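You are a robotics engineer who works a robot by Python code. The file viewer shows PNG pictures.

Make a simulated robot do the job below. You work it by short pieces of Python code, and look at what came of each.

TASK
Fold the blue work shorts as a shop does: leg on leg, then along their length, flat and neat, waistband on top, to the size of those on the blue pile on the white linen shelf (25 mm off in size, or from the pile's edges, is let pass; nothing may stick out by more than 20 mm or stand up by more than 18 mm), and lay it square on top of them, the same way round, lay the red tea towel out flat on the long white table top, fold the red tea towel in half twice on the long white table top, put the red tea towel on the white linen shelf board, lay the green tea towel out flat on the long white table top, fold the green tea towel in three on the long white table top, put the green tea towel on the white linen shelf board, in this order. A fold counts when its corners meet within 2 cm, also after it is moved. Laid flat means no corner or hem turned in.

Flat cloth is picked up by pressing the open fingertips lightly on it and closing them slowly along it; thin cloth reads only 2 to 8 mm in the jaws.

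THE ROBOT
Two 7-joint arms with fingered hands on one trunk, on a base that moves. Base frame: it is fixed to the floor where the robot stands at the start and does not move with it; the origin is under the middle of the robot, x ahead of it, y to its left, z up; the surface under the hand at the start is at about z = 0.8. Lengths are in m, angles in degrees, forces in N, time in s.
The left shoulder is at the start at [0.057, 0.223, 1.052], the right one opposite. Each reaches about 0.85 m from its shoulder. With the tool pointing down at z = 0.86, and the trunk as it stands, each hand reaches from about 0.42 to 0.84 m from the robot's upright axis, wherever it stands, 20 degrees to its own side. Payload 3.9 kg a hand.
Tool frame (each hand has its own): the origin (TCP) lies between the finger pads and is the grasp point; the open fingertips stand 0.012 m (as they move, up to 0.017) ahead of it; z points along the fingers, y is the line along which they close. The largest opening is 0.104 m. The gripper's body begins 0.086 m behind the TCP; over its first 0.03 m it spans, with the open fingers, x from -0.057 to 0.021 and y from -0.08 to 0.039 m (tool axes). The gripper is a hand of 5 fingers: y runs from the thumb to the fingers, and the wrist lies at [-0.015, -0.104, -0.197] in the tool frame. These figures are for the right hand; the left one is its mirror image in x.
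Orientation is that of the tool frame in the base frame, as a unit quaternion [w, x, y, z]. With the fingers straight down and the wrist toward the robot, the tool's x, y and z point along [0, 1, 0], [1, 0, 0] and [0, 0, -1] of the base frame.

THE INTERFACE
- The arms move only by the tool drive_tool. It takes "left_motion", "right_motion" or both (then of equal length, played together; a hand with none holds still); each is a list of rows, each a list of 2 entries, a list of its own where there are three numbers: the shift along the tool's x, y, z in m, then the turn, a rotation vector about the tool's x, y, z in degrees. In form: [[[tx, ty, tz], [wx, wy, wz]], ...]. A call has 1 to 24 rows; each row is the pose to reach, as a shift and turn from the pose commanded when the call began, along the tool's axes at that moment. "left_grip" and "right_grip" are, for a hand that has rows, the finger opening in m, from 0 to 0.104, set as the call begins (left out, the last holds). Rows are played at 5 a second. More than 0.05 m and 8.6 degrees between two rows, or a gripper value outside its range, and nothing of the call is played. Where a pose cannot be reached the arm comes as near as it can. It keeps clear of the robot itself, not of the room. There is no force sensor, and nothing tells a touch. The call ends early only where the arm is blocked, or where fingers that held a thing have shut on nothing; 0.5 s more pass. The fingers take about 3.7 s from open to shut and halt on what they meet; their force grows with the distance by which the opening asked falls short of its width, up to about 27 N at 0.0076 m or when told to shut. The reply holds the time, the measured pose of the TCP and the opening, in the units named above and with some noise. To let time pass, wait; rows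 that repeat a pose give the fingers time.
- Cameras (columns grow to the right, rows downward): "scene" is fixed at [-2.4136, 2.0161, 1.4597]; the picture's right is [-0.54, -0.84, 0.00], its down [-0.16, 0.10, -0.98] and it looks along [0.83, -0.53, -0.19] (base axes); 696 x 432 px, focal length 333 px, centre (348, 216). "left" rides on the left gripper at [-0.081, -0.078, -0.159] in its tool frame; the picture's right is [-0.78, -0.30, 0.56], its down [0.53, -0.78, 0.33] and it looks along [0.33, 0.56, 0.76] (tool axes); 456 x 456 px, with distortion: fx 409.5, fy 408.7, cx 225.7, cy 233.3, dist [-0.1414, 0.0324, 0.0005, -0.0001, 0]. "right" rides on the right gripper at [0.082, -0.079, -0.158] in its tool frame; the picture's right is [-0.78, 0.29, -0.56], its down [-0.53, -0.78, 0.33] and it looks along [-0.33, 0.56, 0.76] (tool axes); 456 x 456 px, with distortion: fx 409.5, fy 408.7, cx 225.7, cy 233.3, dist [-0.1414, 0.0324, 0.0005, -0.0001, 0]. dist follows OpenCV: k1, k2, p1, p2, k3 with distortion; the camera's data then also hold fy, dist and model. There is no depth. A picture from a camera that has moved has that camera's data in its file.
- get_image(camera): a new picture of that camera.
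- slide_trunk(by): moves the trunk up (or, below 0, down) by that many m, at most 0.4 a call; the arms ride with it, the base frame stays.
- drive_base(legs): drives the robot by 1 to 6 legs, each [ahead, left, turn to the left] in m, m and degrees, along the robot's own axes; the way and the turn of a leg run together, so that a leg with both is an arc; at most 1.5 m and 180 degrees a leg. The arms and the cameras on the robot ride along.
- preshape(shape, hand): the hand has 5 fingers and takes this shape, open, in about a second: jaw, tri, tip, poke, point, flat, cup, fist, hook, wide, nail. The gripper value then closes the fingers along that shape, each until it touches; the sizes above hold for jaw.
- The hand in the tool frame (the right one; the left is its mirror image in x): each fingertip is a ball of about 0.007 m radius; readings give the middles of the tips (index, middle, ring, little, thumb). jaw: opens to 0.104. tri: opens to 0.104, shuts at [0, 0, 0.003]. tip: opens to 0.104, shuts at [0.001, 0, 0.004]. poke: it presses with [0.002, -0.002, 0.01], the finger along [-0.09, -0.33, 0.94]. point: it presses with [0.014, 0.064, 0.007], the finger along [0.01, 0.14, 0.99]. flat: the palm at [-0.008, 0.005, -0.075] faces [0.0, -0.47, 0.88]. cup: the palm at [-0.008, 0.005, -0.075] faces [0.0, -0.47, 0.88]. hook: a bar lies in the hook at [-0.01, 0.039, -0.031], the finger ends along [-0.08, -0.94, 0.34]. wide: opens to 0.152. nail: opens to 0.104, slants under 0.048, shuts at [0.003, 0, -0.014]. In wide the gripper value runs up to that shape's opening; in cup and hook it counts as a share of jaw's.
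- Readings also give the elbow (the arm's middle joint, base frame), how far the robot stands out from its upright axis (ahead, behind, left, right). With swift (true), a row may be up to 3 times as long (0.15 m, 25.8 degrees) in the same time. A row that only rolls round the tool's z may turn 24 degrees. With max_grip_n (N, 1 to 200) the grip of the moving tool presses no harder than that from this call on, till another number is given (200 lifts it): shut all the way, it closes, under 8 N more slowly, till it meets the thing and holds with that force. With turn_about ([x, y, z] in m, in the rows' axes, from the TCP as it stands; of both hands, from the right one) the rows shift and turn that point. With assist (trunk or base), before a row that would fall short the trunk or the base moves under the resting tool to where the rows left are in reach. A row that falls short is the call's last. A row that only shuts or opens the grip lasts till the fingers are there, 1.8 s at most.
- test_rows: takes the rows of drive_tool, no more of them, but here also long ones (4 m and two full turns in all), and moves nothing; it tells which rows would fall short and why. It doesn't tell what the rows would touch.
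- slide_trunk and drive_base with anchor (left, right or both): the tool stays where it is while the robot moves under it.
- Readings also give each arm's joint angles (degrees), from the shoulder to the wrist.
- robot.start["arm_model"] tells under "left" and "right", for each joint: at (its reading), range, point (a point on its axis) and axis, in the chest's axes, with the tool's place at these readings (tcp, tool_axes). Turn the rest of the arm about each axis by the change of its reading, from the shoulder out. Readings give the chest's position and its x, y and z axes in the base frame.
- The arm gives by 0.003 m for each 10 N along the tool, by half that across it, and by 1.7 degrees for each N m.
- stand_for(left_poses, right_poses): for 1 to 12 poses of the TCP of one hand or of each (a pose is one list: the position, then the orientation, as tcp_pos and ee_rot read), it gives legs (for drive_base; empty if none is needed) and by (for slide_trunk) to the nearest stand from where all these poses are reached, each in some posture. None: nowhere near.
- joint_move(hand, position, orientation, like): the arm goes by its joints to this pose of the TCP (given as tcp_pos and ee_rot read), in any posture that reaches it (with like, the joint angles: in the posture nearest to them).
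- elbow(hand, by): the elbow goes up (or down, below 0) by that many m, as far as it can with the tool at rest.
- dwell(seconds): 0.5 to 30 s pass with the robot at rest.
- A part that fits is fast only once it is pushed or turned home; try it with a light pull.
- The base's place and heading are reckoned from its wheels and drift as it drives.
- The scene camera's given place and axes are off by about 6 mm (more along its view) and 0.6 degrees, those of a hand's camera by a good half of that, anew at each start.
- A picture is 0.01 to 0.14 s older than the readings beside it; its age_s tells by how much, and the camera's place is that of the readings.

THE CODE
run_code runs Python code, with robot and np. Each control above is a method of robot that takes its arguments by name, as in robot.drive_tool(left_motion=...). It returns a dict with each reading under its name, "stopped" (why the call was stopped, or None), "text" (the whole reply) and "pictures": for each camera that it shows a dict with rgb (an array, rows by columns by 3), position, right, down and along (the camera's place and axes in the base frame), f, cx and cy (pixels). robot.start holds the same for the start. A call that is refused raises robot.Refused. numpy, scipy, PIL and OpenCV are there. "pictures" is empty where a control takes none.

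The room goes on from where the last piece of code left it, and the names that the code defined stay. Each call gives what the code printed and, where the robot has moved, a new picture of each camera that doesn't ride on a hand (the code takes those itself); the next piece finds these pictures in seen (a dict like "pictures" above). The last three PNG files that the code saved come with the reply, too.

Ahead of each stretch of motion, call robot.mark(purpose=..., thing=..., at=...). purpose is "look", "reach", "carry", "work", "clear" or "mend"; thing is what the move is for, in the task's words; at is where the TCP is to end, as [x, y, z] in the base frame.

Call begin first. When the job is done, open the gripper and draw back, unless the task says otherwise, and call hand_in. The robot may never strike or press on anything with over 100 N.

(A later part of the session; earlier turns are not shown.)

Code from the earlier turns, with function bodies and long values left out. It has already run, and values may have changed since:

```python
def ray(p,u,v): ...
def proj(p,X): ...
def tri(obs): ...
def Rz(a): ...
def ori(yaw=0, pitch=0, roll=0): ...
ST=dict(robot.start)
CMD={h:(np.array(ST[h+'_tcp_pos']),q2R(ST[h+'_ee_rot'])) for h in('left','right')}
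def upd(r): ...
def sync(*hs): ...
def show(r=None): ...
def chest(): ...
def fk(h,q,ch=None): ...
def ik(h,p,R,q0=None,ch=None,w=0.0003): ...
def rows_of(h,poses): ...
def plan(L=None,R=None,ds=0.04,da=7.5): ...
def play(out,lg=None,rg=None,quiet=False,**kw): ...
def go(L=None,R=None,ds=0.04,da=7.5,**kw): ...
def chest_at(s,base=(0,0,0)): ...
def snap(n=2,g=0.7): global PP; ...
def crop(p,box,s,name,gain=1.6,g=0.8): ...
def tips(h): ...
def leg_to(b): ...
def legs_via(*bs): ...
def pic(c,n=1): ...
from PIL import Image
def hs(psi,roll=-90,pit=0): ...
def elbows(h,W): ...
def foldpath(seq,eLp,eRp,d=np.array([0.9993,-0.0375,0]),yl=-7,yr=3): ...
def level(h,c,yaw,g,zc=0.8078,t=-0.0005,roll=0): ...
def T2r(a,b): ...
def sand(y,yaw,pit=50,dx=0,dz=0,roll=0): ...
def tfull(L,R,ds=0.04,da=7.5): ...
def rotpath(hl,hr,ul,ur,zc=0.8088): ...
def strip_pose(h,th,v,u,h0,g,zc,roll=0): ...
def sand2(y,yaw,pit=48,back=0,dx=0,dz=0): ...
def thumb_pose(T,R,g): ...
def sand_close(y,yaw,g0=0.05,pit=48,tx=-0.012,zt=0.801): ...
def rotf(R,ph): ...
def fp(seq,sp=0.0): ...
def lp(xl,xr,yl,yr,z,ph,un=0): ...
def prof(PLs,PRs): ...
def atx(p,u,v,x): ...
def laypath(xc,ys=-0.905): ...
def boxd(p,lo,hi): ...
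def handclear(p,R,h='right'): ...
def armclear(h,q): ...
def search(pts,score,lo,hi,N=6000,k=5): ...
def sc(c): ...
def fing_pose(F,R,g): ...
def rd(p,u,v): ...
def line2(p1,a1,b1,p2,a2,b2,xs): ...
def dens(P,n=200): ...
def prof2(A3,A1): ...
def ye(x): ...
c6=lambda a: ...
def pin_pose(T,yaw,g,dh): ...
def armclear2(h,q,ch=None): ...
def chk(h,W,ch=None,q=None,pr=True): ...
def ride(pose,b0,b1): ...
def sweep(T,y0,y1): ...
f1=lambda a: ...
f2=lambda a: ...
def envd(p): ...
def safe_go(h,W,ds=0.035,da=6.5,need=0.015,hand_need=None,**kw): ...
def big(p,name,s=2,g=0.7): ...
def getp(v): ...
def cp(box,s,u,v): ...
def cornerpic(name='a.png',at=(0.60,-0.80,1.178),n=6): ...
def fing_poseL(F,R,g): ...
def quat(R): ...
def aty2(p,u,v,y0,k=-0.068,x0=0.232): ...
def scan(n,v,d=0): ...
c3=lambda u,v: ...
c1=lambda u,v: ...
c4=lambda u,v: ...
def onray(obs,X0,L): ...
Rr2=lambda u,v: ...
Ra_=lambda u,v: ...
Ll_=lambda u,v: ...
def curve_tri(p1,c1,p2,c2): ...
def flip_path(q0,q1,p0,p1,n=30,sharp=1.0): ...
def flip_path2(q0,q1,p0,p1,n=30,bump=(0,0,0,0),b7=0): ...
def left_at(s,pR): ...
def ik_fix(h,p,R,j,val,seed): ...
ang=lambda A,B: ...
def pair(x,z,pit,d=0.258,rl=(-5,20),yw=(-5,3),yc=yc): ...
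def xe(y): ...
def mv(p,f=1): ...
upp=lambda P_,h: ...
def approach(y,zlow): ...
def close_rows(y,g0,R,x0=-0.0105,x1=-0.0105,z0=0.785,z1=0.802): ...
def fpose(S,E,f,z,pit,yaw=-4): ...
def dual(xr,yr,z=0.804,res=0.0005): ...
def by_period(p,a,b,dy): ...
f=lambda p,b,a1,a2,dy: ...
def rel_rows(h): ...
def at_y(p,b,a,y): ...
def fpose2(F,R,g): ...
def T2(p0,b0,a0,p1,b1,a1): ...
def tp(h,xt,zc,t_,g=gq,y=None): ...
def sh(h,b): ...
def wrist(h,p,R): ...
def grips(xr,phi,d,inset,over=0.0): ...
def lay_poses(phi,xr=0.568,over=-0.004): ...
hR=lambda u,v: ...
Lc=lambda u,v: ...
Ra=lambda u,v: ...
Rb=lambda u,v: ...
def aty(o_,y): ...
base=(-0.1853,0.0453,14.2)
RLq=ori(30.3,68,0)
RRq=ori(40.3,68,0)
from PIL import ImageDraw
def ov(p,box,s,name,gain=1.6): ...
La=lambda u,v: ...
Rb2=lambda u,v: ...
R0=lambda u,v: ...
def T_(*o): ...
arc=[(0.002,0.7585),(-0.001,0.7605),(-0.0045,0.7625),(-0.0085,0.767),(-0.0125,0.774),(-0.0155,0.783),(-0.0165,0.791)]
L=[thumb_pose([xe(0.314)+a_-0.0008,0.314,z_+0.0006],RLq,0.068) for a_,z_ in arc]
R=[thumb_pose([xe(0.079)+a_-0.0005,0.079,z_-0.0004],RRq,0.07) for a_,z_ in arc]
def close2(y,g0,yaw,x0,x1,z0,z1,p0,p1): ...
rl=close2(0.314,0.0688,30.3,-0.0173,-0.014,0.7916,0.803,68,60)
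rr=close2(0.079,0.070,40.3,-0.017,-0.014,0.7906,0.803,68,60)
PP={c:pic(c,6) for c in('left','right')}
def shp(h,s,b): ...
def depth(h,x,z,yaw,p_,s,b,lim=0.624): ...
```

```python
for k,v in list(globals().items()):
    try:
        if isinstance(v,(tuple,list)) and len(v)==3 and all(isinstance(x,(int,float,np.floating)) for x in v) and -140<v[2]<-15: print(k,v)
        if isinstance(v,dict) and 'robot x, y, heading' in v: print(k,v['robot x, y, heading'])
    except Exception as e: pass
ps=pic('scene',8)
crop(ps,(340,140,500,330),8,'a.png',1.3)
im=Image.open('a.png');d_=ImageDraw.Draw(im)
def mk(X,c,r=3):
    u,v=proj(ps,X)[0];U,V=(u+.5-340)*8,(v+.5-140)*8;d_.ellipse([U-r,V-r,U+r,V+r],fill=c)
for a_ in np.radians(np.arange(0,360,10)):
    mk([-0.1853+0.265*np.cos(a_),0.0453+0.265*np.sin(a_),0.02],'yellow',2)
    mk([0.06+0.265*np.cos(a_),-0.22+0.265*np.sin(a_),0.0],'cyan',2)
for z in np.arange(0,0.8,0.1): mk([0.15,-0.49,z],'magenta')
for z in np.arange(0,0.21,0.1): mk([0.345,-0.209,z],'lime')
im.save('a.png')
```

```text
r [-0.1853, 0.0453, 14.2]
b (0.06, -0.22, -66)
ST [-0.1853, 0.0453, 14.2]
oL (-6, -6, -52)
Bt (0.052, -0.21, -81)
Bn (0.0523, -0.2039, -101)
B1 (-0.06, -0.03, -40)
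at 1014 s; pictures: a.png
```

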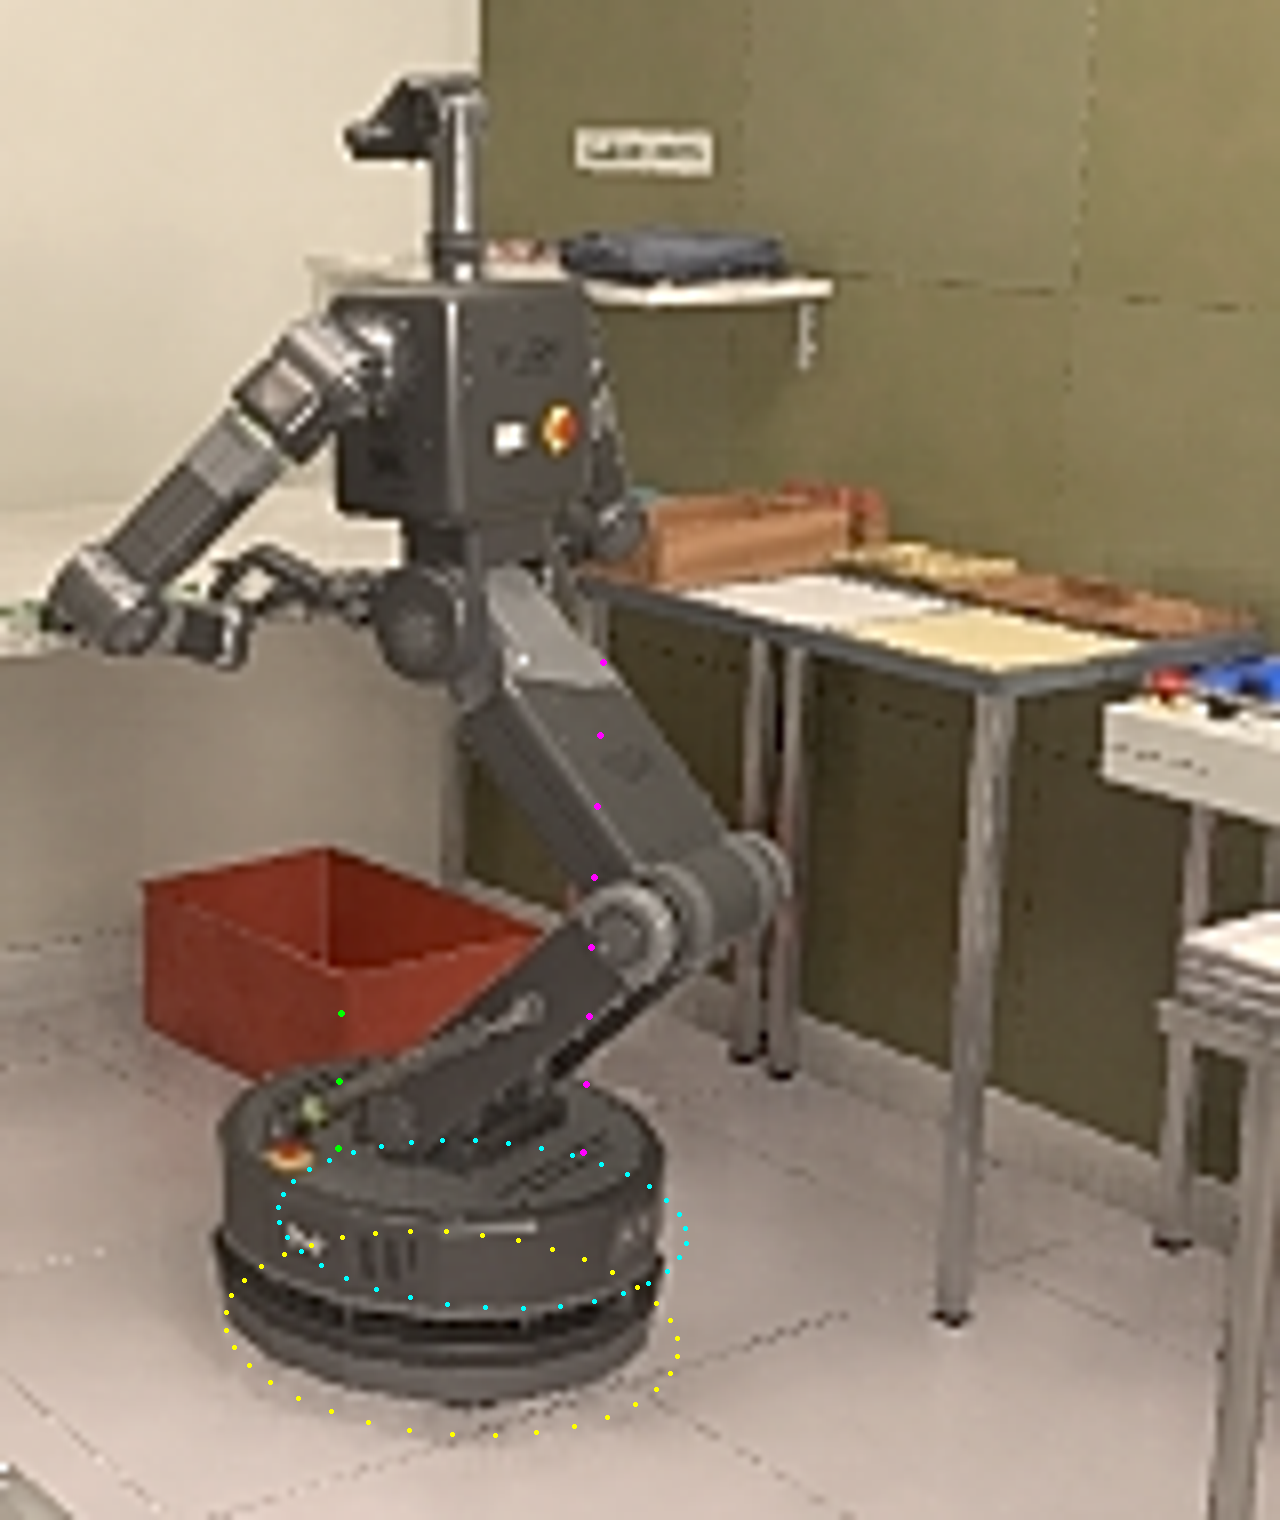

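```python
B=(0.054,-0.21,-62);b_now=tuple(ST['robot x, y, heading'])
dd=float(np.linalg.norm(CMD['left'][0]-CMD['right'][0]));print(dd)
def pair(gr,az,yl,yr,p_):
    gr=np.array(gr,float);return (gr+dd*np.array([np.cos(np.radians(az)),np.sin(np.radians(az)),0]),ori(yl,p_,0)),(gr,ori(yr,p_,0))
cB=pair([0.43,-0.545,1.36],-2.5,-58.5,-48.5,64)
cN=[ride(w,B,b_now) for w in cB];print([w[0].round(3) for w in cN])
r0=CMD['right'][0]
W=[pair(r0+[0.012,0,0.045],86.3,30.3,40.3,60),pair(r0+[0.04,0.005,0.11],86.3,30.3,40.3,60),pair(r0+[0.055,0.03,0.19],85,29,39,61),tuple(cN)]
Lw=[w[0] for w in W];Rw=[w[1] for w in W]
print(tfull(Lw,Rw))
P_=plan(Lw,Rw,0.04,7.5);qq={}
for h in('left','right'):
    q=None
    for i,w in enumerate(P_[h]):
        q,e,ea=ik(h,*w,q0=q)
        if i%4==3 or i==len(P_[h])-1: print(h,w[0].round(3),q,e,fk(h,q)[2][3].round(3))
    qq[h]=q
c_,C_=chest();chB=(ride((c_,C_),b_now,B));print(chB[0])
WB=[pair([0.60,-0.64,1.35],-2,-55,-44,66),pair([0.60,-0.725,1.30],0,-52,-40,66),pair([0.60,-0.68,1.23],-1,-55,-44,62),pair([0.60,-0.615,1.185],-1,-58,-48,60)]
for i,h in enumerate(('left','right')):
    chk(h,[cB[i]]+[w[i] for w in WB],ch=chB,q=qq[h])
```

```text
0.23525695888672057
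[array([0.296, 0.556, 1.36 ]), array([0.23 , 0.331, 1.36 ])]
every row is in reach
left [0.266 0.32  0.922] [ 46.  35. -82. 117. -50. -95.  91.] 0.0 [-0.074  0.485  0.949]
left [0.288 0.364 1.034] [ 57.  44. -73. 126. -34. -89.  83.] 0.0 [-0.073  0.529  1.01 ]
left [0.291 0.441 1.165] [ 71.  60. -61. 128.  -9. -73.  78.] 0.0 [-0.122  0.58   1.093]
left [0.294 0.518 1.295] [ 86.  67. -54. 114.  18. -54.  63.] 0.0 [-0.152  0.593  1.146]
left [0.296 0.556 1.36 ] [ 95.  66. -54. 102.  32. -47.  49.] 0.0 [-0.148  0.591  1.168]
right [0.251 0.085 0.922] [ 23.  49. -62. 128. -60. -42.  97.] 0.0 [ 0.035 -0.368  0.94 ]
right [0.263 0.13  1.034] [ 43.  40. -64. 136. -32. -57.  74.] 0.0 [ 0.111 -0.308  0.955]
right [0.25  0.21  1.165] [ 63.  15. -61. 132. -16. -82.  57.] 0.0 [ 0.183 -0.157  0.999]
right [0.236 0.29  1.295] [ 83.  -7. -55. 111. -11. -92.  51.] 0.0 [ 0.189 -0.027  1.106]
right [0.23  0.331 1.36 ] [ 93. -15. -52.  97. -10. -91.  51.] 0.0 [0.17  0.013 1.163]
[ 0.05095527 -0.19550795  1.1532    ]
[ 0.665 -0.555  1.36 ] [ 95.  66. -54. 102.  32. -47.  49.] 0.0 elbow [ 0.593 -0.116  1.168] arm 0.246 hand 0.174
[ 0.835 -0.648  1.35 ] [103.  46. -66.  48.  49. -16.  22.] 0.0 elbow [ 0.573 -0.227  1.201] arm 0.183 hand 0.098
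[ 0.835 -0.725  1.3  ] [ 99.  29. -58.  26.  35.  -7.  24.] 0.0 elbow [ 0.53  -0.314  1.192] arm 0.086 hand 0.09
[ 0.835 -0.684  1.23 ] [ 86.  42. -52.  49.  32. -13.  29.] 0.0 elbow [ 0.568 -0.25   1.132] arm 0.091 hand 0.026
[ 0.835 -0.619  1.185] [ 77.  57. -53.  65.  38. -12.  32.] 0.0 elbow [ 0.589 -0.164  1.11 ] arm 0.156 hand 0.011
[ 0.43  -0.545  1.36 ] [ 93. -15. -52.  97. -10. -91.  51.] 0.0 elbow [ 0.108 -0.563  1.163] arm 0.013 hand 0.123
[ 0.6  -0.64  1.35] [117. -21. -90.  44.  13. -47.  89.] 0.0076 elbow [ 0.121 -0.511  1.272] arm 0.062 hand 0.104
[ 0.6   -0.725  1.3  ] [108. -21. -90.  30.   2. -30.  94.] 0.0011 elbow [ 0.128 -0.525  1.228] arm -0.004 hand 0.009
[ 0.6  -0.68  1.23] [104. -20. -92.  45.   2. -47.  94.] 0.0 elbow [ 0.127 -0.534  1.208] arm 0.019 hand -0.006
[ 0.6   -0.615  1.185] [ 99. -21. -90.  57.  -1. -63.  92.] 0.0069 elbow [ 0.132 -0.533  1.182] arm 0.021 hand 0.006
at 1014 s; pictures: scene
```

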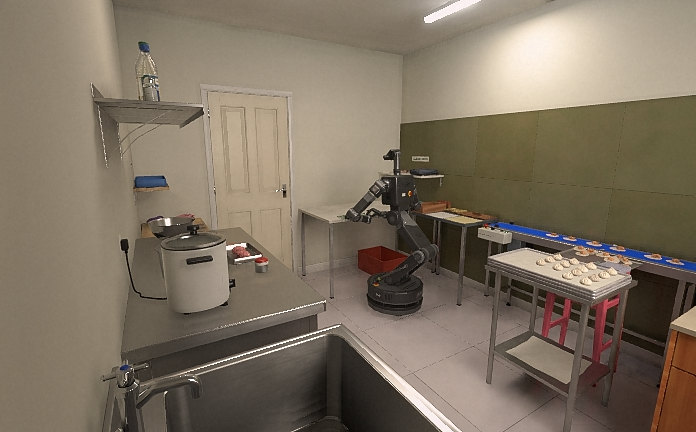

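```python
robot.mark(purpose='carry',thing='green tea towel',at=Lw[2][0].tolist())
go(Lw[:3],Rw[:3],[0.012,0.016,0.02],5)
print(tips('left'));print(tips('right'))
snap(4)
ps=pic('scene',8);crop(ps,(310,170,410,250),12,'a.png',1.3)
```

```text
t 1018.3 stop None base [-0.1853, 0.0453, 14.2] chest [-0.1991, 0.0463, 1.1529] trunk [-0.268, 0.123]
  left [0.2873 0.3445 1.0006] err [ 0.0005  0.0001 -0.0013] 0.4 gap 0.0 q [54.0, 40.2, -76.3, 123.4, -40.1, -91.8, 84.9]
  right [0.2674 0.1112 1.0014] err [ 0.0011  0.0011 -0.0005] 0.4 gap 0.0 q [35.6, 45.2, -61.6, 134.7, -38.5, -49.0, 79.6]
[[0.2955 0.3406 1.0014]
 [0.285  0.3578 0.9993]
 [0.2742 0.3696 0.9999]
 [0.2573 0.3762 1.0088]
 [0.286  0.3437 0.9926]]
[[0.268  0.1189 1.0025]
 [0.2755 0.1084 1.0018]
 [0.2857 0.0912 1.0018]
 [0.3007 0.0833 1.043 ]
 [0.2645 0.1103 0.9897]]
at 1019 s; pictures: scene, h.png, a.png
```

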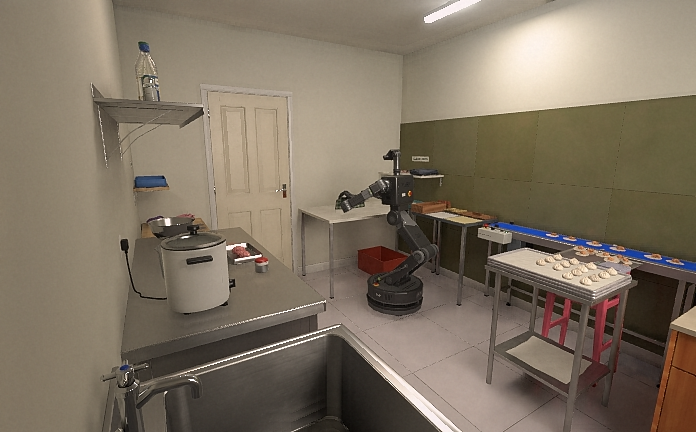

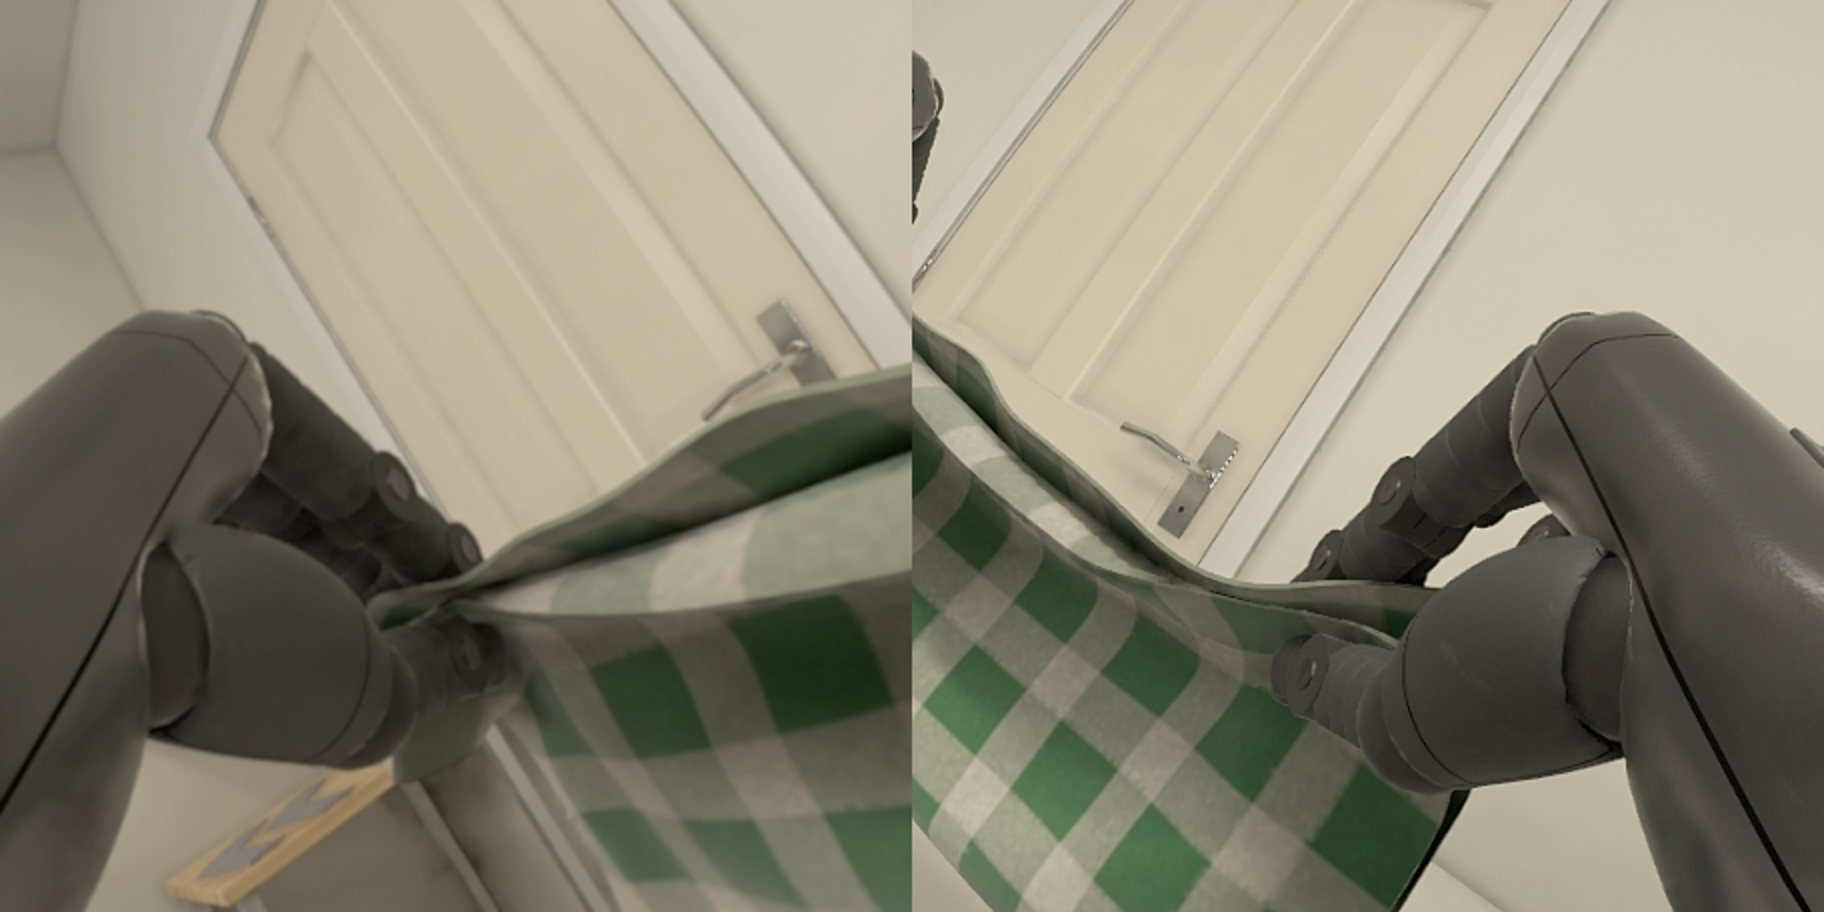

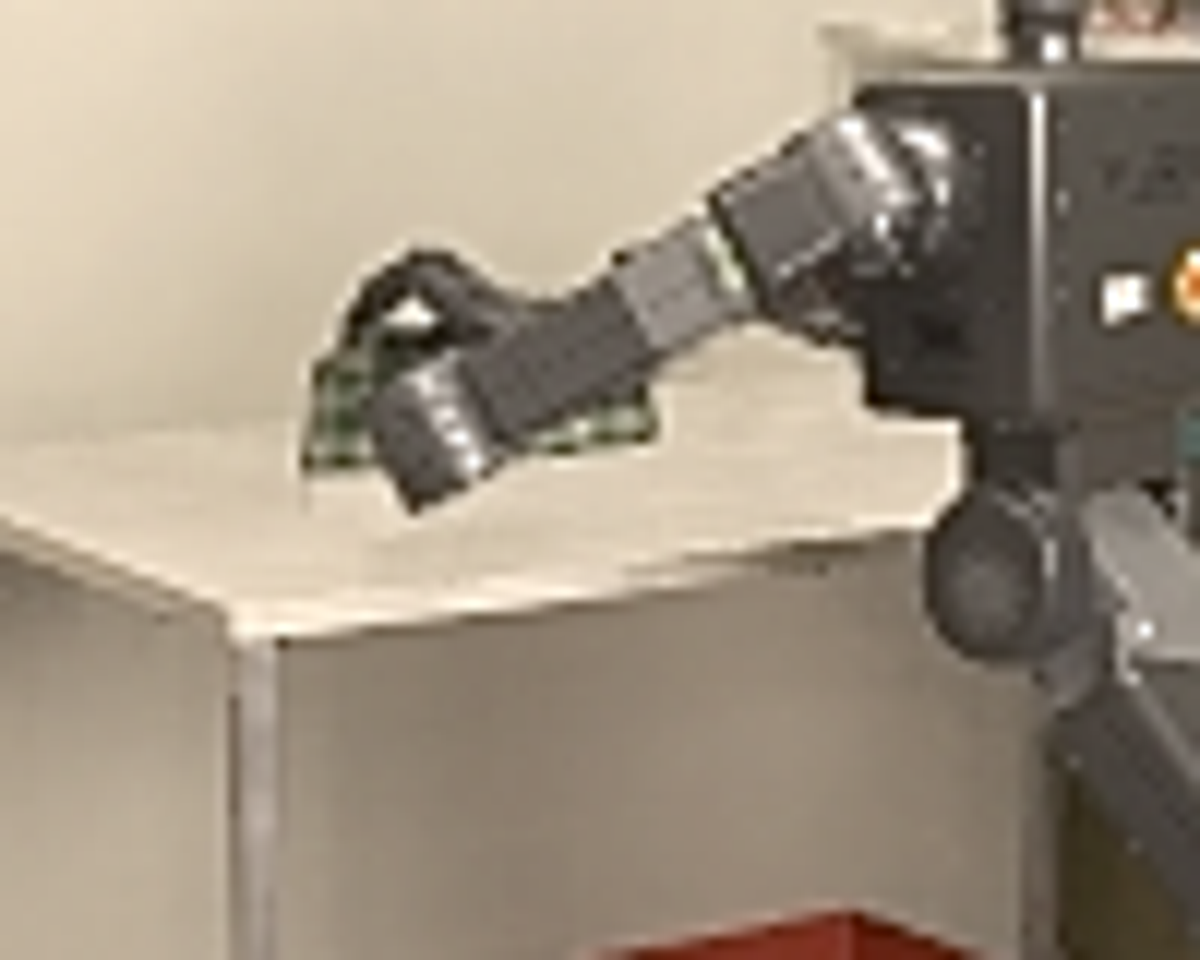

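```python
robot.mark(purpose='carry',thing='green tea towel',at=cN[0][0].tolist())
print(tfull([cN[0]],[cN[1]]))
go([cN[0]],[cN[1]],0.03,5)
print(ST['left_elbow'],ST['right_elbow'])
def arcpts(b0,b1,n=10):
    th=b1[2]-b0[2];dv=np.array([b1[0]-b0[0],b1[1]-b0[1],0]);k=1 if abs(th)<1e-3 else np.radians(th)/(2*np.sin(np.radians(th)/2))
    v=Rz(-(b0[2]+th/2))@dv*k;out=[]
    for f in np.arange(1,n+1)/n:
        t_=th*f;kk=1 if abs(t_)<1e-3 else 2*np.sin(np.radians(t_)/2)/np.radians(t_)
        p=np.array([b0[0],b0[1],0])+Rz(b0[2]+t_/2)@v*f*kk;out.append((p[0],p[1],b0[2]+t_))
    return out
b_now=tuple(ST['robot x, y, heading']);via=(-0.04,-0.07,-52)
for b_ in arcpts(b_now,via,5)+arcpts(via,B,6):
    ch=ride(chest(),b_now,b_)
    print(np.round(b_,3),[ (round(armclear2(h,ST[h+'_joint angles'],ch),3),round(handclear(*ride(CMD[h],b_now,b_),h),3)) for h in('left','right')],'crate',round(np.hypot(b_[0]-0.345,b_[1]+0.209),3),'leg',round(np.hypot(b_[0]-0.15,b_[1]+0.49),3))
snap(2)
```

```text
every row is in reach
t 1023.5 stop None base [-0.1853, 0.0453, 14.2] chest [-0.1993, 0.0492, 1.1527] trunk [-0.268, 0.123]
  left [0.2953 0.5569 1.3595] err [-0.0004  0.0006 -0.0005] 0.5 gap 0.0 q [95.5, 65.8, -54.0, 103.2, 31.7, -47.4, 50.1]
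  right [0.2286 0.3324 1.3598] err [-0.0011  0.0019 -0.0002] 0.3 gap 0.0 q [108.7, -6.1, -65.5, 97.2, 6.7, -92.3, 69.2]
[-0.145, 0.592, 1.169] [0.181, -0.032, 1.246]
[-0.147  0.037  0.96 ] [(np.float64(0.751), np.float64(0.56)), (np.float64(0.41), np.float64(0.66))] crate 0.55 leg 0.605
[ -0.112   0.021 -12.28 ] [(np.float64(0.632), np.float64(0.442)), (np.float64(0.344), np.float64(0.597))] crate 0.511 leg 0.574
[-8.100e-02 -4.000e-03 -2.552e+01] [(np.float64(0.541), np.float64(0.36)), (np.float64(0.259), np.float64(0.533))] crate 0.473 leg 0.538
[-5.700e-02 -3.500e-02 -3.876e+01] [(np.float64(0.481), np.float64(0.322)), (np.float64(0.192), np.float64(0.401))] crate 0.438 leg 0.5
[-4.0e-02 -7.0e-02 -5.2e+01] [(np.float64(0.446), np.float64(0.328)), (np.float64(0.163), np.float64(0.282))] crate 0.409 leg 0.461
[-2.3000e-02 -9.2000e-02 -5.3667e+01] [(np.float64(0.411), np.float64(0.316)), (np.float64(0.142), np.float64(0.253))] crate 0.386 leg 0.434
[-6.0000e-03 -1.1500e-01 -5.5333e+01] [(np.float64(0.377), np.float64(0.287)), (np.float64(0.122), np.float64(0.226))] crate 0.363 leg 0.406
[ 1.00e-02 -1.38e-01 -5.70e+01] [(np.float64(0.343), np.float64(0.254)), (np.float64(0.104), np.float64(0.201))] crate 0.342 leg 0.379
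[ 2.5000e-02 -1.6200e-01 -5.8667e+01] [(np.float64(0.309), np.float64(0.223)), (np.float64(0.089), np.float64(0.172))] crate 0.323 leg 0.351
[ 4.0000e-02 -1.8600e-01 -6.0333e+01] [(np.float64(0.277), np.float64(0.196)), (np.float64(0.076), np.float64(0.146))] crate 0.306 leg 0.324
[ 5.4e-02 -2.1e-01 -6.2e+01] [(np.float64(0.246), np.float64(0.174)), (np.float64(0.058), np.float64(0.123))] crate 0.291 leg 0.296
at 1024 s; pictures: scene, h.png
```

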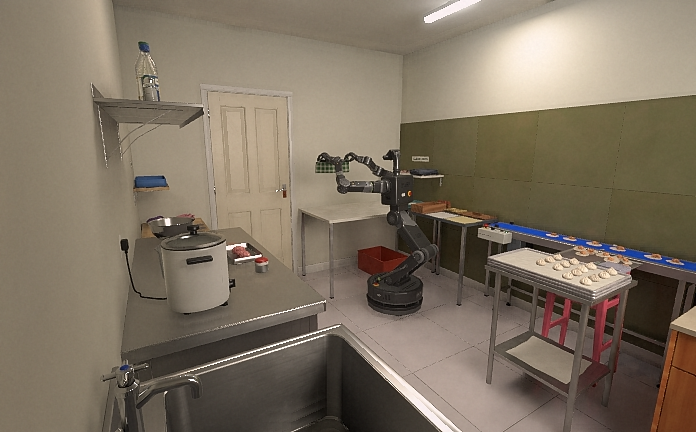

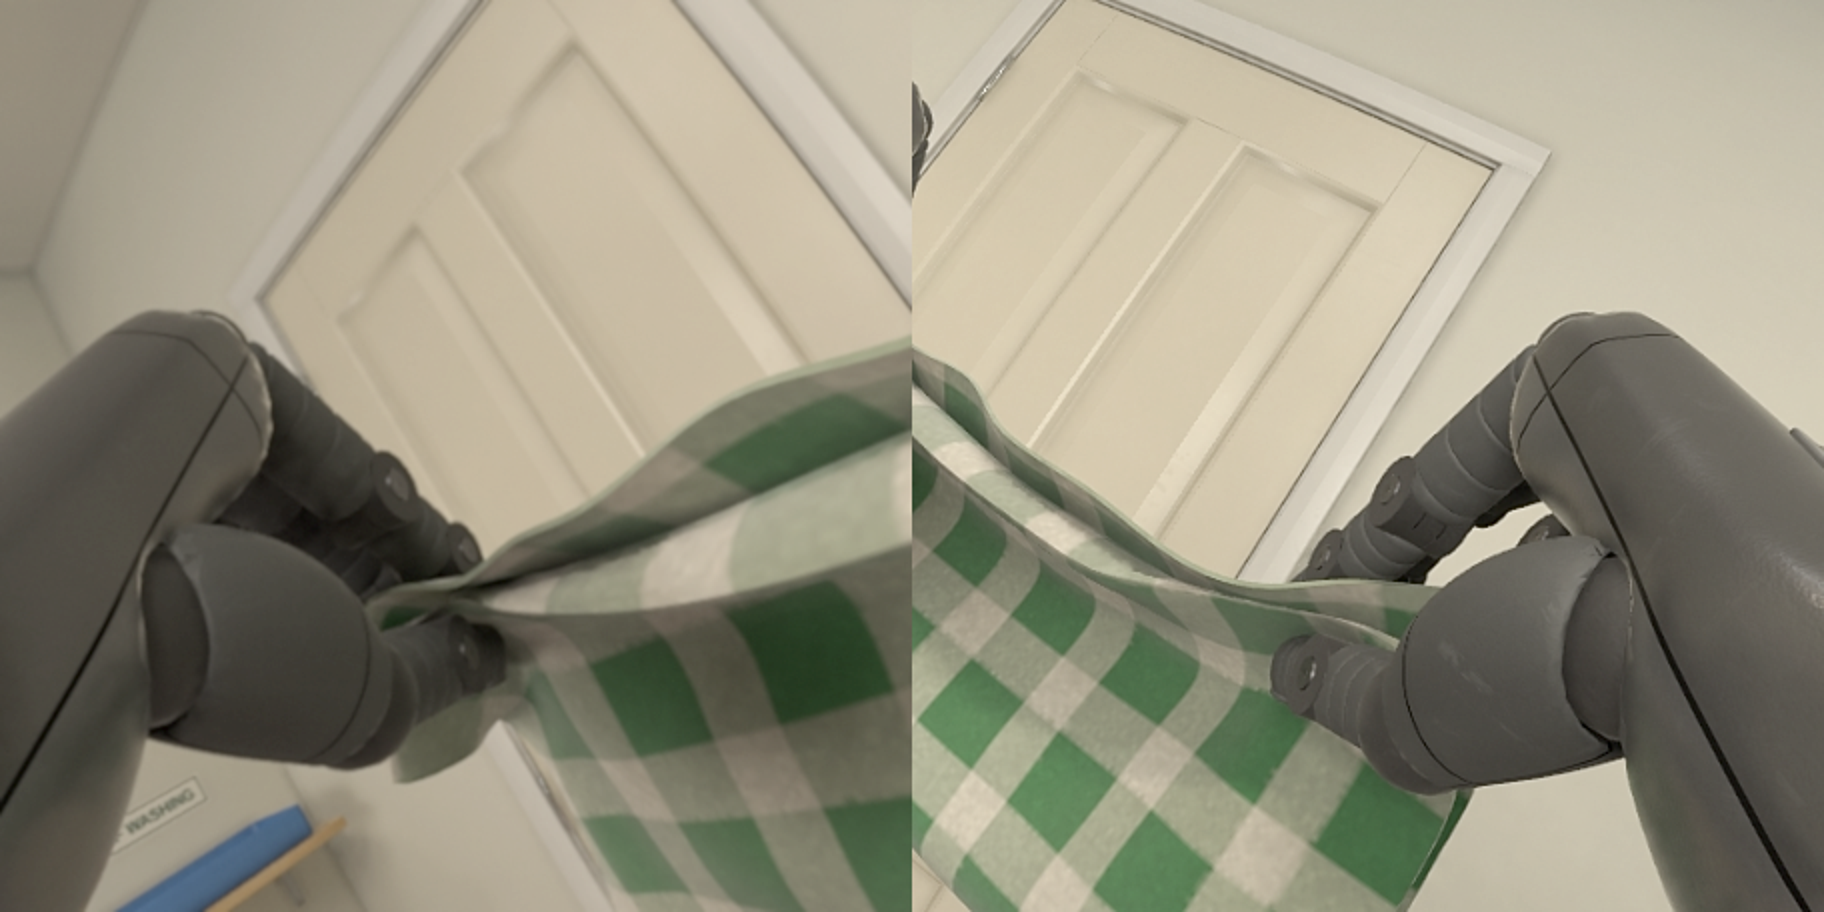

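```python
ps=pic('scene',10);crop(ps,(300,140,380,200),16,'a.png',1.3)
for h in('left','right'): print(proj(ps,CMD[h][0]))
ST0=dict(ST);ps0=ps;CM0=dict(CMD);PPc={c:pic(c,4) for c in('left','right')}
print(legs_via(via,B))
```

```text
[[321.85930111 161.73160393]]
[[346.69949422 161.49523426]]
[[0.18493007243773266, -0.06560734608422918, -66.2], [0.16882414545907623, 0.0025888531077994394, -10.0]]
at 1024 s; pictures: a.png
```

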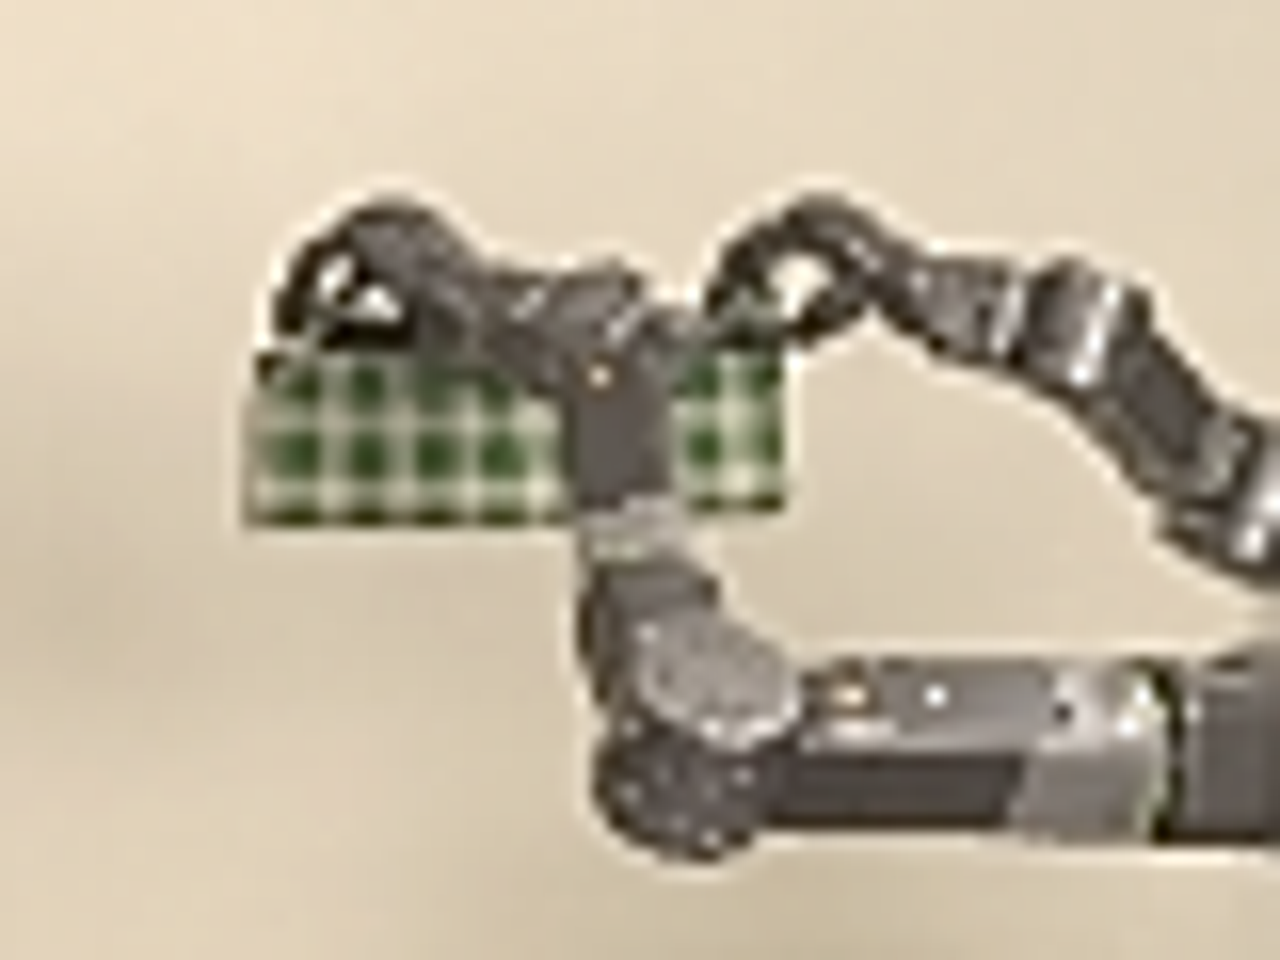

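```python
robot.mark(purpose='carry',thing='green tea towel',at=[0.835,-0.725,1.30])
r=robot.drive_base(legs=[leg_to(via)]);upd(r);sync('left','right');show()
snap(4)
```

```text
t 1027.7 stop None base [-0.0378, -0.0627, -51.6] chest [-0.0481, -0.0492, 1.1528] trunk [-0.268, 0.124]
  left [ 0.618  -0.2908  1.3601] err [0. 0. 0.] 0.0 gap 0.0 q [95.9, 65.8, -54.1, 103.1, 32.3, -47.7, 49.3]
  right [ 0.3858 -0.3223  1.3601] err [0. 0. 0.] 0.0 gap 0.0 q [108.7, -6.1, -65.5, 97.3, 6.6, -92.4, 69.2]
at 1029 s; pictures: scene, h.png
```

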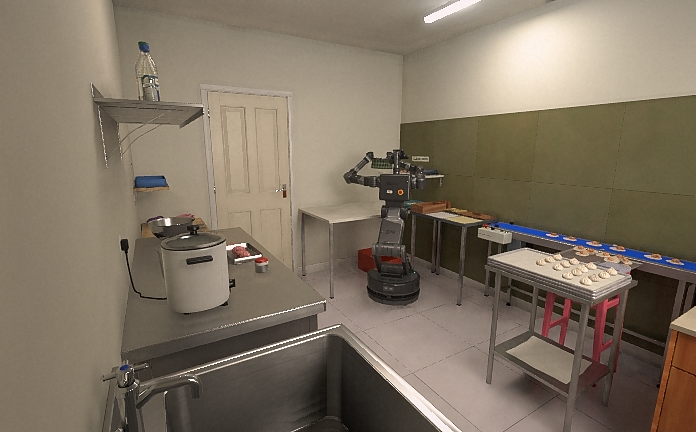

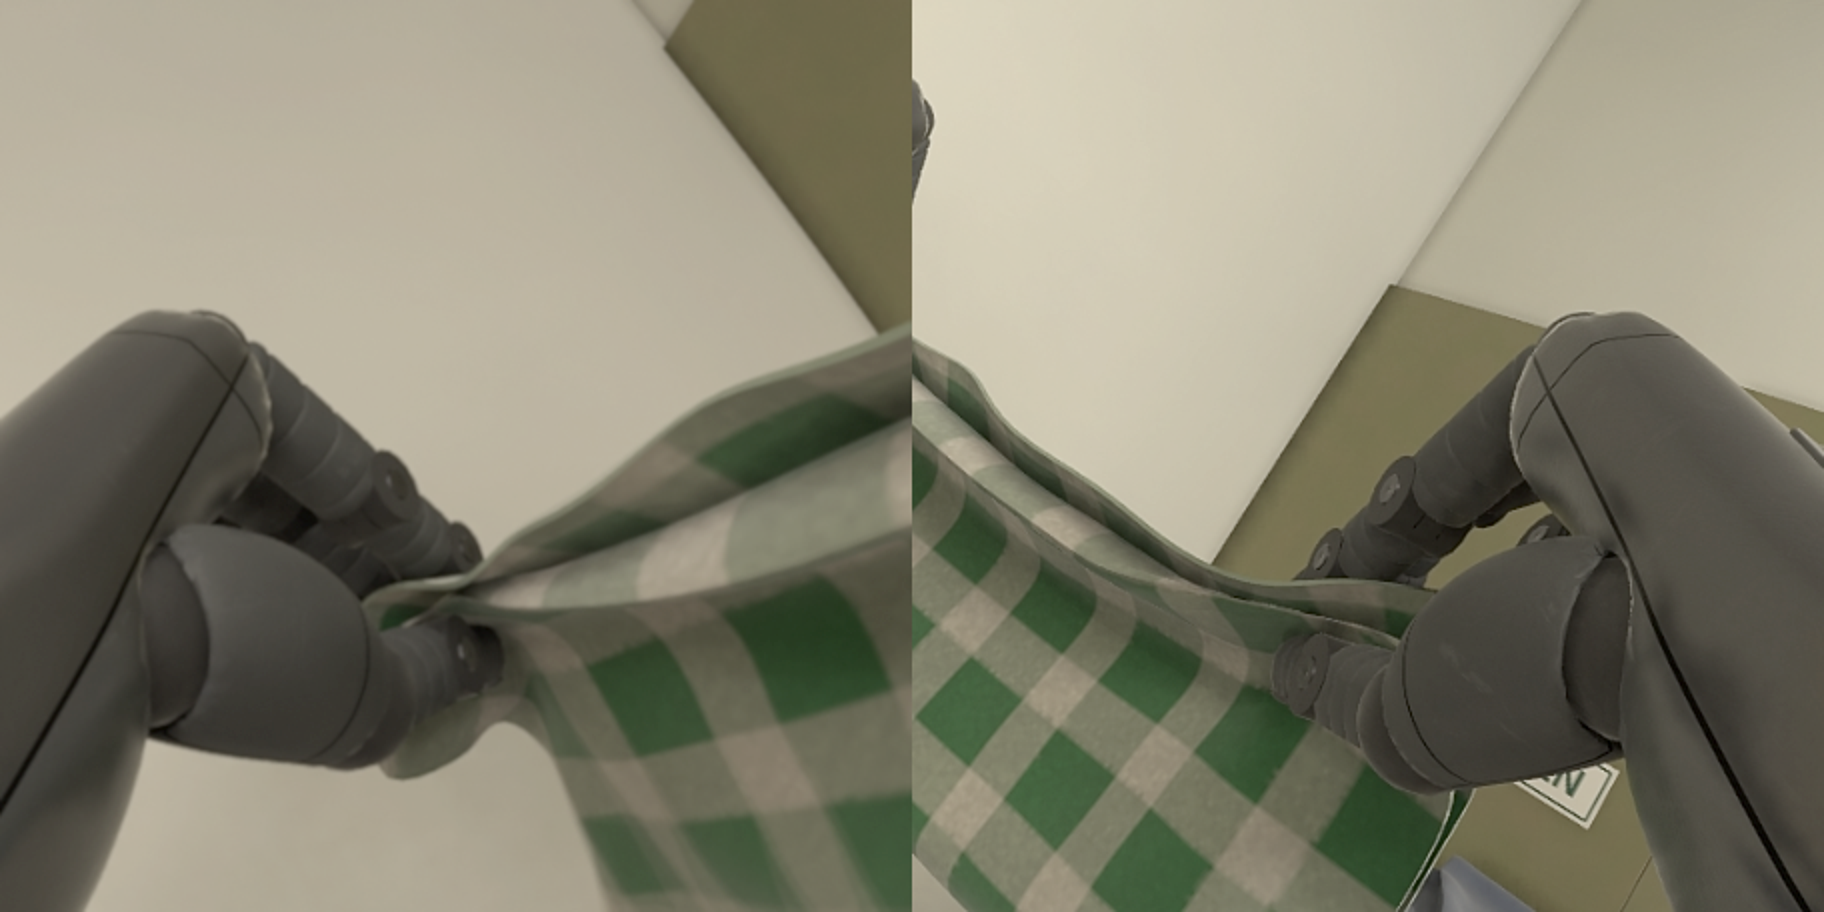

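```python
X,e=tri([(PP['left'],665/2-.5,47/2-.5),(PP['right'],(1391-912)/2-.5,285/2-.5)]);print(X,e)
for c,u,v in(('left',332,23),('right',239,142),('right',337.5,414),('right',353.5,386)):
    p=PP[c];r_=ray(p,u,v);o=np.array(p['position']);print(c,o.round(3),np.degrees(np.arctan2(r_[1],r_[0])).round(2),[(o+r_*(y-o[1])/r_[1]).round(3) for y in(-0.96,-0.98)])
old={}
def scan(k,v,dep=0):
    if isinstance(v,dict) and 'rgb' in v and 'position' in v:
        if v['position'][2]>1.15 and v['position'][0]>-1: old[k]=v
    elif isinstance(v,dict) and dep<2:
        for kk,vv in v.items(): scan(f'{k}[{kk!r}]',vv,dep+1)
    elif isinstance(v,(list,tuple)) and dep<2 and len(v)<40:
        for i,vv in enumerate(v): scan(f'{k}[{i}]',vv,dep+1)
for k,v in list(globals().items()):
    if k not in('old',): scan(k,v)
for k,v in old.items(): print(k,np.round(v['position'],3),np.round(v['along'],2))
```

```text
[ 0.93850788 -1.00043152  1.77420466] [0.0002, 0.0002]
left [ 0.44  -0.217  1.356] -57.52 [array([ 0.913, -0.96 ,  1.753]), array([ 0.926, -0.98 ,  1.764])]
right [ 0.295 -0.155  1.359] -52.74 [array([ 0.908, -0.96 ,  1.754]), array([ 0.923, -0.98 ,  1.764])]
right [ 0.295 -0.155  1.359] -83.21 [array([ 0.391, -0.96 ,  1.306]), array([ 0.393, -0.98 ,  1.305])]
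right [ 0.295 -0.155  1.359] -83.29 [array([ 0.39 , -0.96 ,  1.364]), array([ 0.392, -0.98 ,  1.364])]
P['left'] [0.428 0.106 1.489] [ 0.55  0.33 -0.76]
P['right'] [ 0.334 -0.062  1.527] [ 0.55 -0.33 -0.76]
p [ 0.295 -0.155  1.359] [ 0.52 -0.84  0.17]
ST['pictures']['right'] [ 0.334 -0.062  1.527] [ 0.55 -0.33 -0.76]
ST['pictures']['left'] [0.428 0.106 1.489] [ 0.55  0.33 -0.76]
P3['left'] [0.382 0.096 1.576] [ 0.16 -0.04 -0.99]
P3['right'] [ 0.387 -0.368  1.577] [-0.03 -0.82 -0.58]
PP['left'] [ 0.44  -0.217  1.356] [ 0.87 -0.47  0.17]
PP['right'] [ 0.295 -0.155  1.359] [ 0.52 -0.84  0.17]
pA [0.531 0.402 1.221] [ 0.11 -0.81 -0.57]
PS0['left'] [ 0.335 -0.496  1.569] [ 0.35 -0.7  -0.63]
PS0['right'] [ 0.237 -0.481  1.574] [-0.04 -0.75 -0.66]
PS['left'] [ 0.335 -0.495  1.566] [ 0.34 -0.7  -0.63]
PS['right'] [ 0.232 -0.485  1.574] [-0.05 -0.75 -0.66]
C2 [ 0.385 -0.374  1.67 ] [-0.03 -0.81 -0.58]
C3 [ 0.385 -0.374  1.579] [-0.03 -0.82 -0.57]
PV1 [ 0.833 -0.462  1.483] [-0.19 -0.76 -0.63]
PB [ 0.265 -0.066  1.175] [ 0.6   0.23 -0.76]
Bq [ 0.116 -0.521  1.614] [ 0.25 -0.66 -0.71]
PL_red [0.305 0.42  1.248] [ 0.38  0.12 -0.92]
PR_red [0.275 0.21  1.494] [ 0.61  0.36 -0.71]
vc [0.409 0.325 1.197] [ 0.62 -0.21 -0.76]
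PL1 [0.282 0.658 1.236] [ 0.43 -0.56 -0.71]
PA [ 0.519 -0.732  1.338] [ 0.34 -0.57 -0.75]
Pm['right'] [ 0.464 -0.322  1.245] [ 0.26  0.03 -0.97]
PG1 [-0.004  0.184  1.222] [ 0.77  0.51 -0.38]
PV2 [ 0.912 -0.394  1.245] [-0.01 -1.    0.05]
PV3 [ 0.833 -0.42   1.221] [-0.01 -1.   -0.1 ]
PV4 [ 0.915 -0.405  1.237] [-0.08 -1.   -0.04]
PV5 [ 0.714 -0.456  1.478] [-0.23 -0.63 -0.74]
PV6 [ 0.717 -0.388  1.239] [-0.31 -0.95 -0.1 ]
PB1 [ 0.251 -0.448  1.521] [ 0.18 -0.82 -0.54]
PB2 [ 0.556 -0.378  1.491] [-0.25 -0.86 -0.45]
PV7 [ 0.525 -0.726  1.387] [ 0.82  0.16 -0.54]
PV8 [ 0.544 -0.725  1.407] [ 0.78  0.18 -0.6 ]
PW1 [ 0.553 -0.651  1.41 ] [ 0.59 -0.5  -0.63]
PW2 [ 0.546 -0.556  1.394] [ 0.3  -0.75 -0.59]
PW3 [ 0.542 -0.848  1.339] [ 0.65  0.06 -0.76]
PW4 [ 0.53  -0.601  1.359] [ 0.46 -0.73 -0.5 ]
PW5 [ 0.624 -0.485  1.302] [-0.04 -0.98 -0.19]
PW6 [ 0.533 -0.666  1.343] [ 0.4  -0.76 -0.51]
PBb [ 0.519 -0.737  1.337] [ 0.35 -0.57 -0.74]
PW7 [ 0.539 -0.666  1.357] [ 0.39 -0.73 -0.55]
PW8 [ 0.527 -0.724  1.398] [ 0.33 -0.41 -0.85]
PW9 [ 0.524 -0.719  1.357] [ 0.33 -0.42 -0.84]
PW10 [ 0.537 -0.738  1.396] [ 0.36 -0.42 -0.83]
PW11 [ 0.598 -0.555  1.326] [ 0.09 -0.92 -0.38]
PW12 [ 0.428 -0.778  1.383] [ 0.77 -0.5  -0.4 ]
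PB3 [ 0.182 -0.306  1.33 ] [ 0.07 -0.99 -0.13]
PG2 [0.418 0.258 1.549] [ 0.79  0.15 -0.59]
PB4 [ 0.35  -0.409  1.186] [-0.31 -0.95 -0.09]
PB5 [ 0.341 -0.442  1.189] [-0.31 -0.95 -0.09]
PB6 [ 0.221 -0.324  1.366] [ 0.02 -0.97 -0.25]
U[0][1] [ 0.209 -0.302  1.297] [ 0.01 -1.   -0.1 ]
U[1][1] [ 0.387 -0.368  1.577] [-0.03 -0.82 -0.58]
U[2][1] [ 0.221 -0.324  1.366] [ 0.02 -0.97 -0.25]
U[3][1] [ 0.335 -0.496  1.569] [ 0.35 -0.7  -0.63]
U[4][1] [ 0.237 -0.481  1.574] [-0.04 -0.75 -0.66]
U[5][1] [ 0.385 -0.374  1.67 ] [-0.03 -0.81 -0.58]
U[6][1] [ 0.116 -0.521  1.614] [ 0.25 -0.66 -0.71]
U[7][1] [ 0.714 -0.456  1.478] [-0.23 -0.63 -0.74]
U[8][1] [ 0.717 -0.388  1.239] [-0.31 -0.95 -0.1 ]
U[9][1] [ 0.251 -0.448  1.521] [ 0.18 -0.82 -0.54]
U[10][1] [ 0.556 -0.378  1.491] [-0.25 -0.86 -0.45]
U[11][1] [ 0.182 -0.306  1.33 ] [ 0.07 -0.99 -0.13]
U[12][1] [ 0.35  -0.409  1.186] [-0.31 -0.95 -0.09]
U[13][1] [ 0.341 -0.442  1.189] [-0.31 -0.95 -0.09]
PG3 [0.519 0.335 1.194] [ 0.34  0.3  -0.89]
PG5['left'] [0.478 0.139 1.49 ] [ 0.47  0.66 -0.59]
PG5['right'] [ 0.364 -0.022  1.362] [ 0.52  0.67 -0.53]
PG6['left'] [0.404 0.38  1.373] [ 0.12 -0.91 -0.39]
PG6['right'] [ 0.521 -0.077  1.302] [ 0.26  0.76 -0.6 ]
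PG7['left'] [0.405 0.381 1.373] [ 0.12 -0.91 -0.39]
PG7['right'] [0.579 0.055 1.263] [-0.05  0.88 -0.47]
PG8['left'] [0.386 0.444 1.302] [ 0.51 -0.52 -0.68]
PG8['right'] [0.405 0.194 1.537] [ 0.66 -0.13 -0.74]
pB [0.468 0.39  1.22 ] [ 0.01 -0.82 -0.57]
pC [0.531 0.331 1.199] [-0.31 -0.8  -0.52]
pD [0.481 0.329 1.274] [-0.14 -0.85 -0.52]
pE [0.443 0.241 1.307] [-0.28 -0.83 -0.48]
pF [0.45  0.242 1.218] [-0.28 -0.83 -0.48]
pG [0.411 0.272 1.193] [-0.05 -0.89 -0.46]
P_far['left'] [0.489 0.232 1.163] [ 0.5   0.3  -0.81]
P_far['right'] [0.489 0.066 1.165] [ 0.47 -0.36 -0.81]
P_near['left'] [0.289 0.233 1.162] [ 0.51  0.31 -0.81]
P_near['right'] [0.291 0.067 1.165] [ 0.47 -0.36 -0.81]
ST0['pictures']['right'] [ 0.334 -0.062  1.527] [ 0.55 -0.33 -0.76]
ST0['pictures']['left'] [0.428 0.106 1.489] [ 0.55  0.33 -0.76]
PPc['left'] [0.153 0.426 1.355] [0.79 0.59 0.17]
PPc['right'] [0.038 0.319 1.36 ] [0.98 0.13 0.17]
at 1029 s; pictures: none, as the robot has not moved
```

```python
names=['PV2','PV3','PV6','PB3','PB6','PW5','PW11','PW12']
im=Image.new('RGB',(456*4,456*2))
for i,k in enumerate(names):
    a_=((old[k]['rgb']/255.)**0.7*255).astype(np.uint8);t_=Image.fromarray(a_);ImageDraw.Draw(t_).text((5,5),k,fill='yellow');im.paste(t_,(456*(i%4),456*(i//4)))
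im.save('a.png')
crop(PP['right'],(240,360,400,456),8,'b.png',1.3)
```

```text
at 1029 s; pictures: a.png, b.png
```

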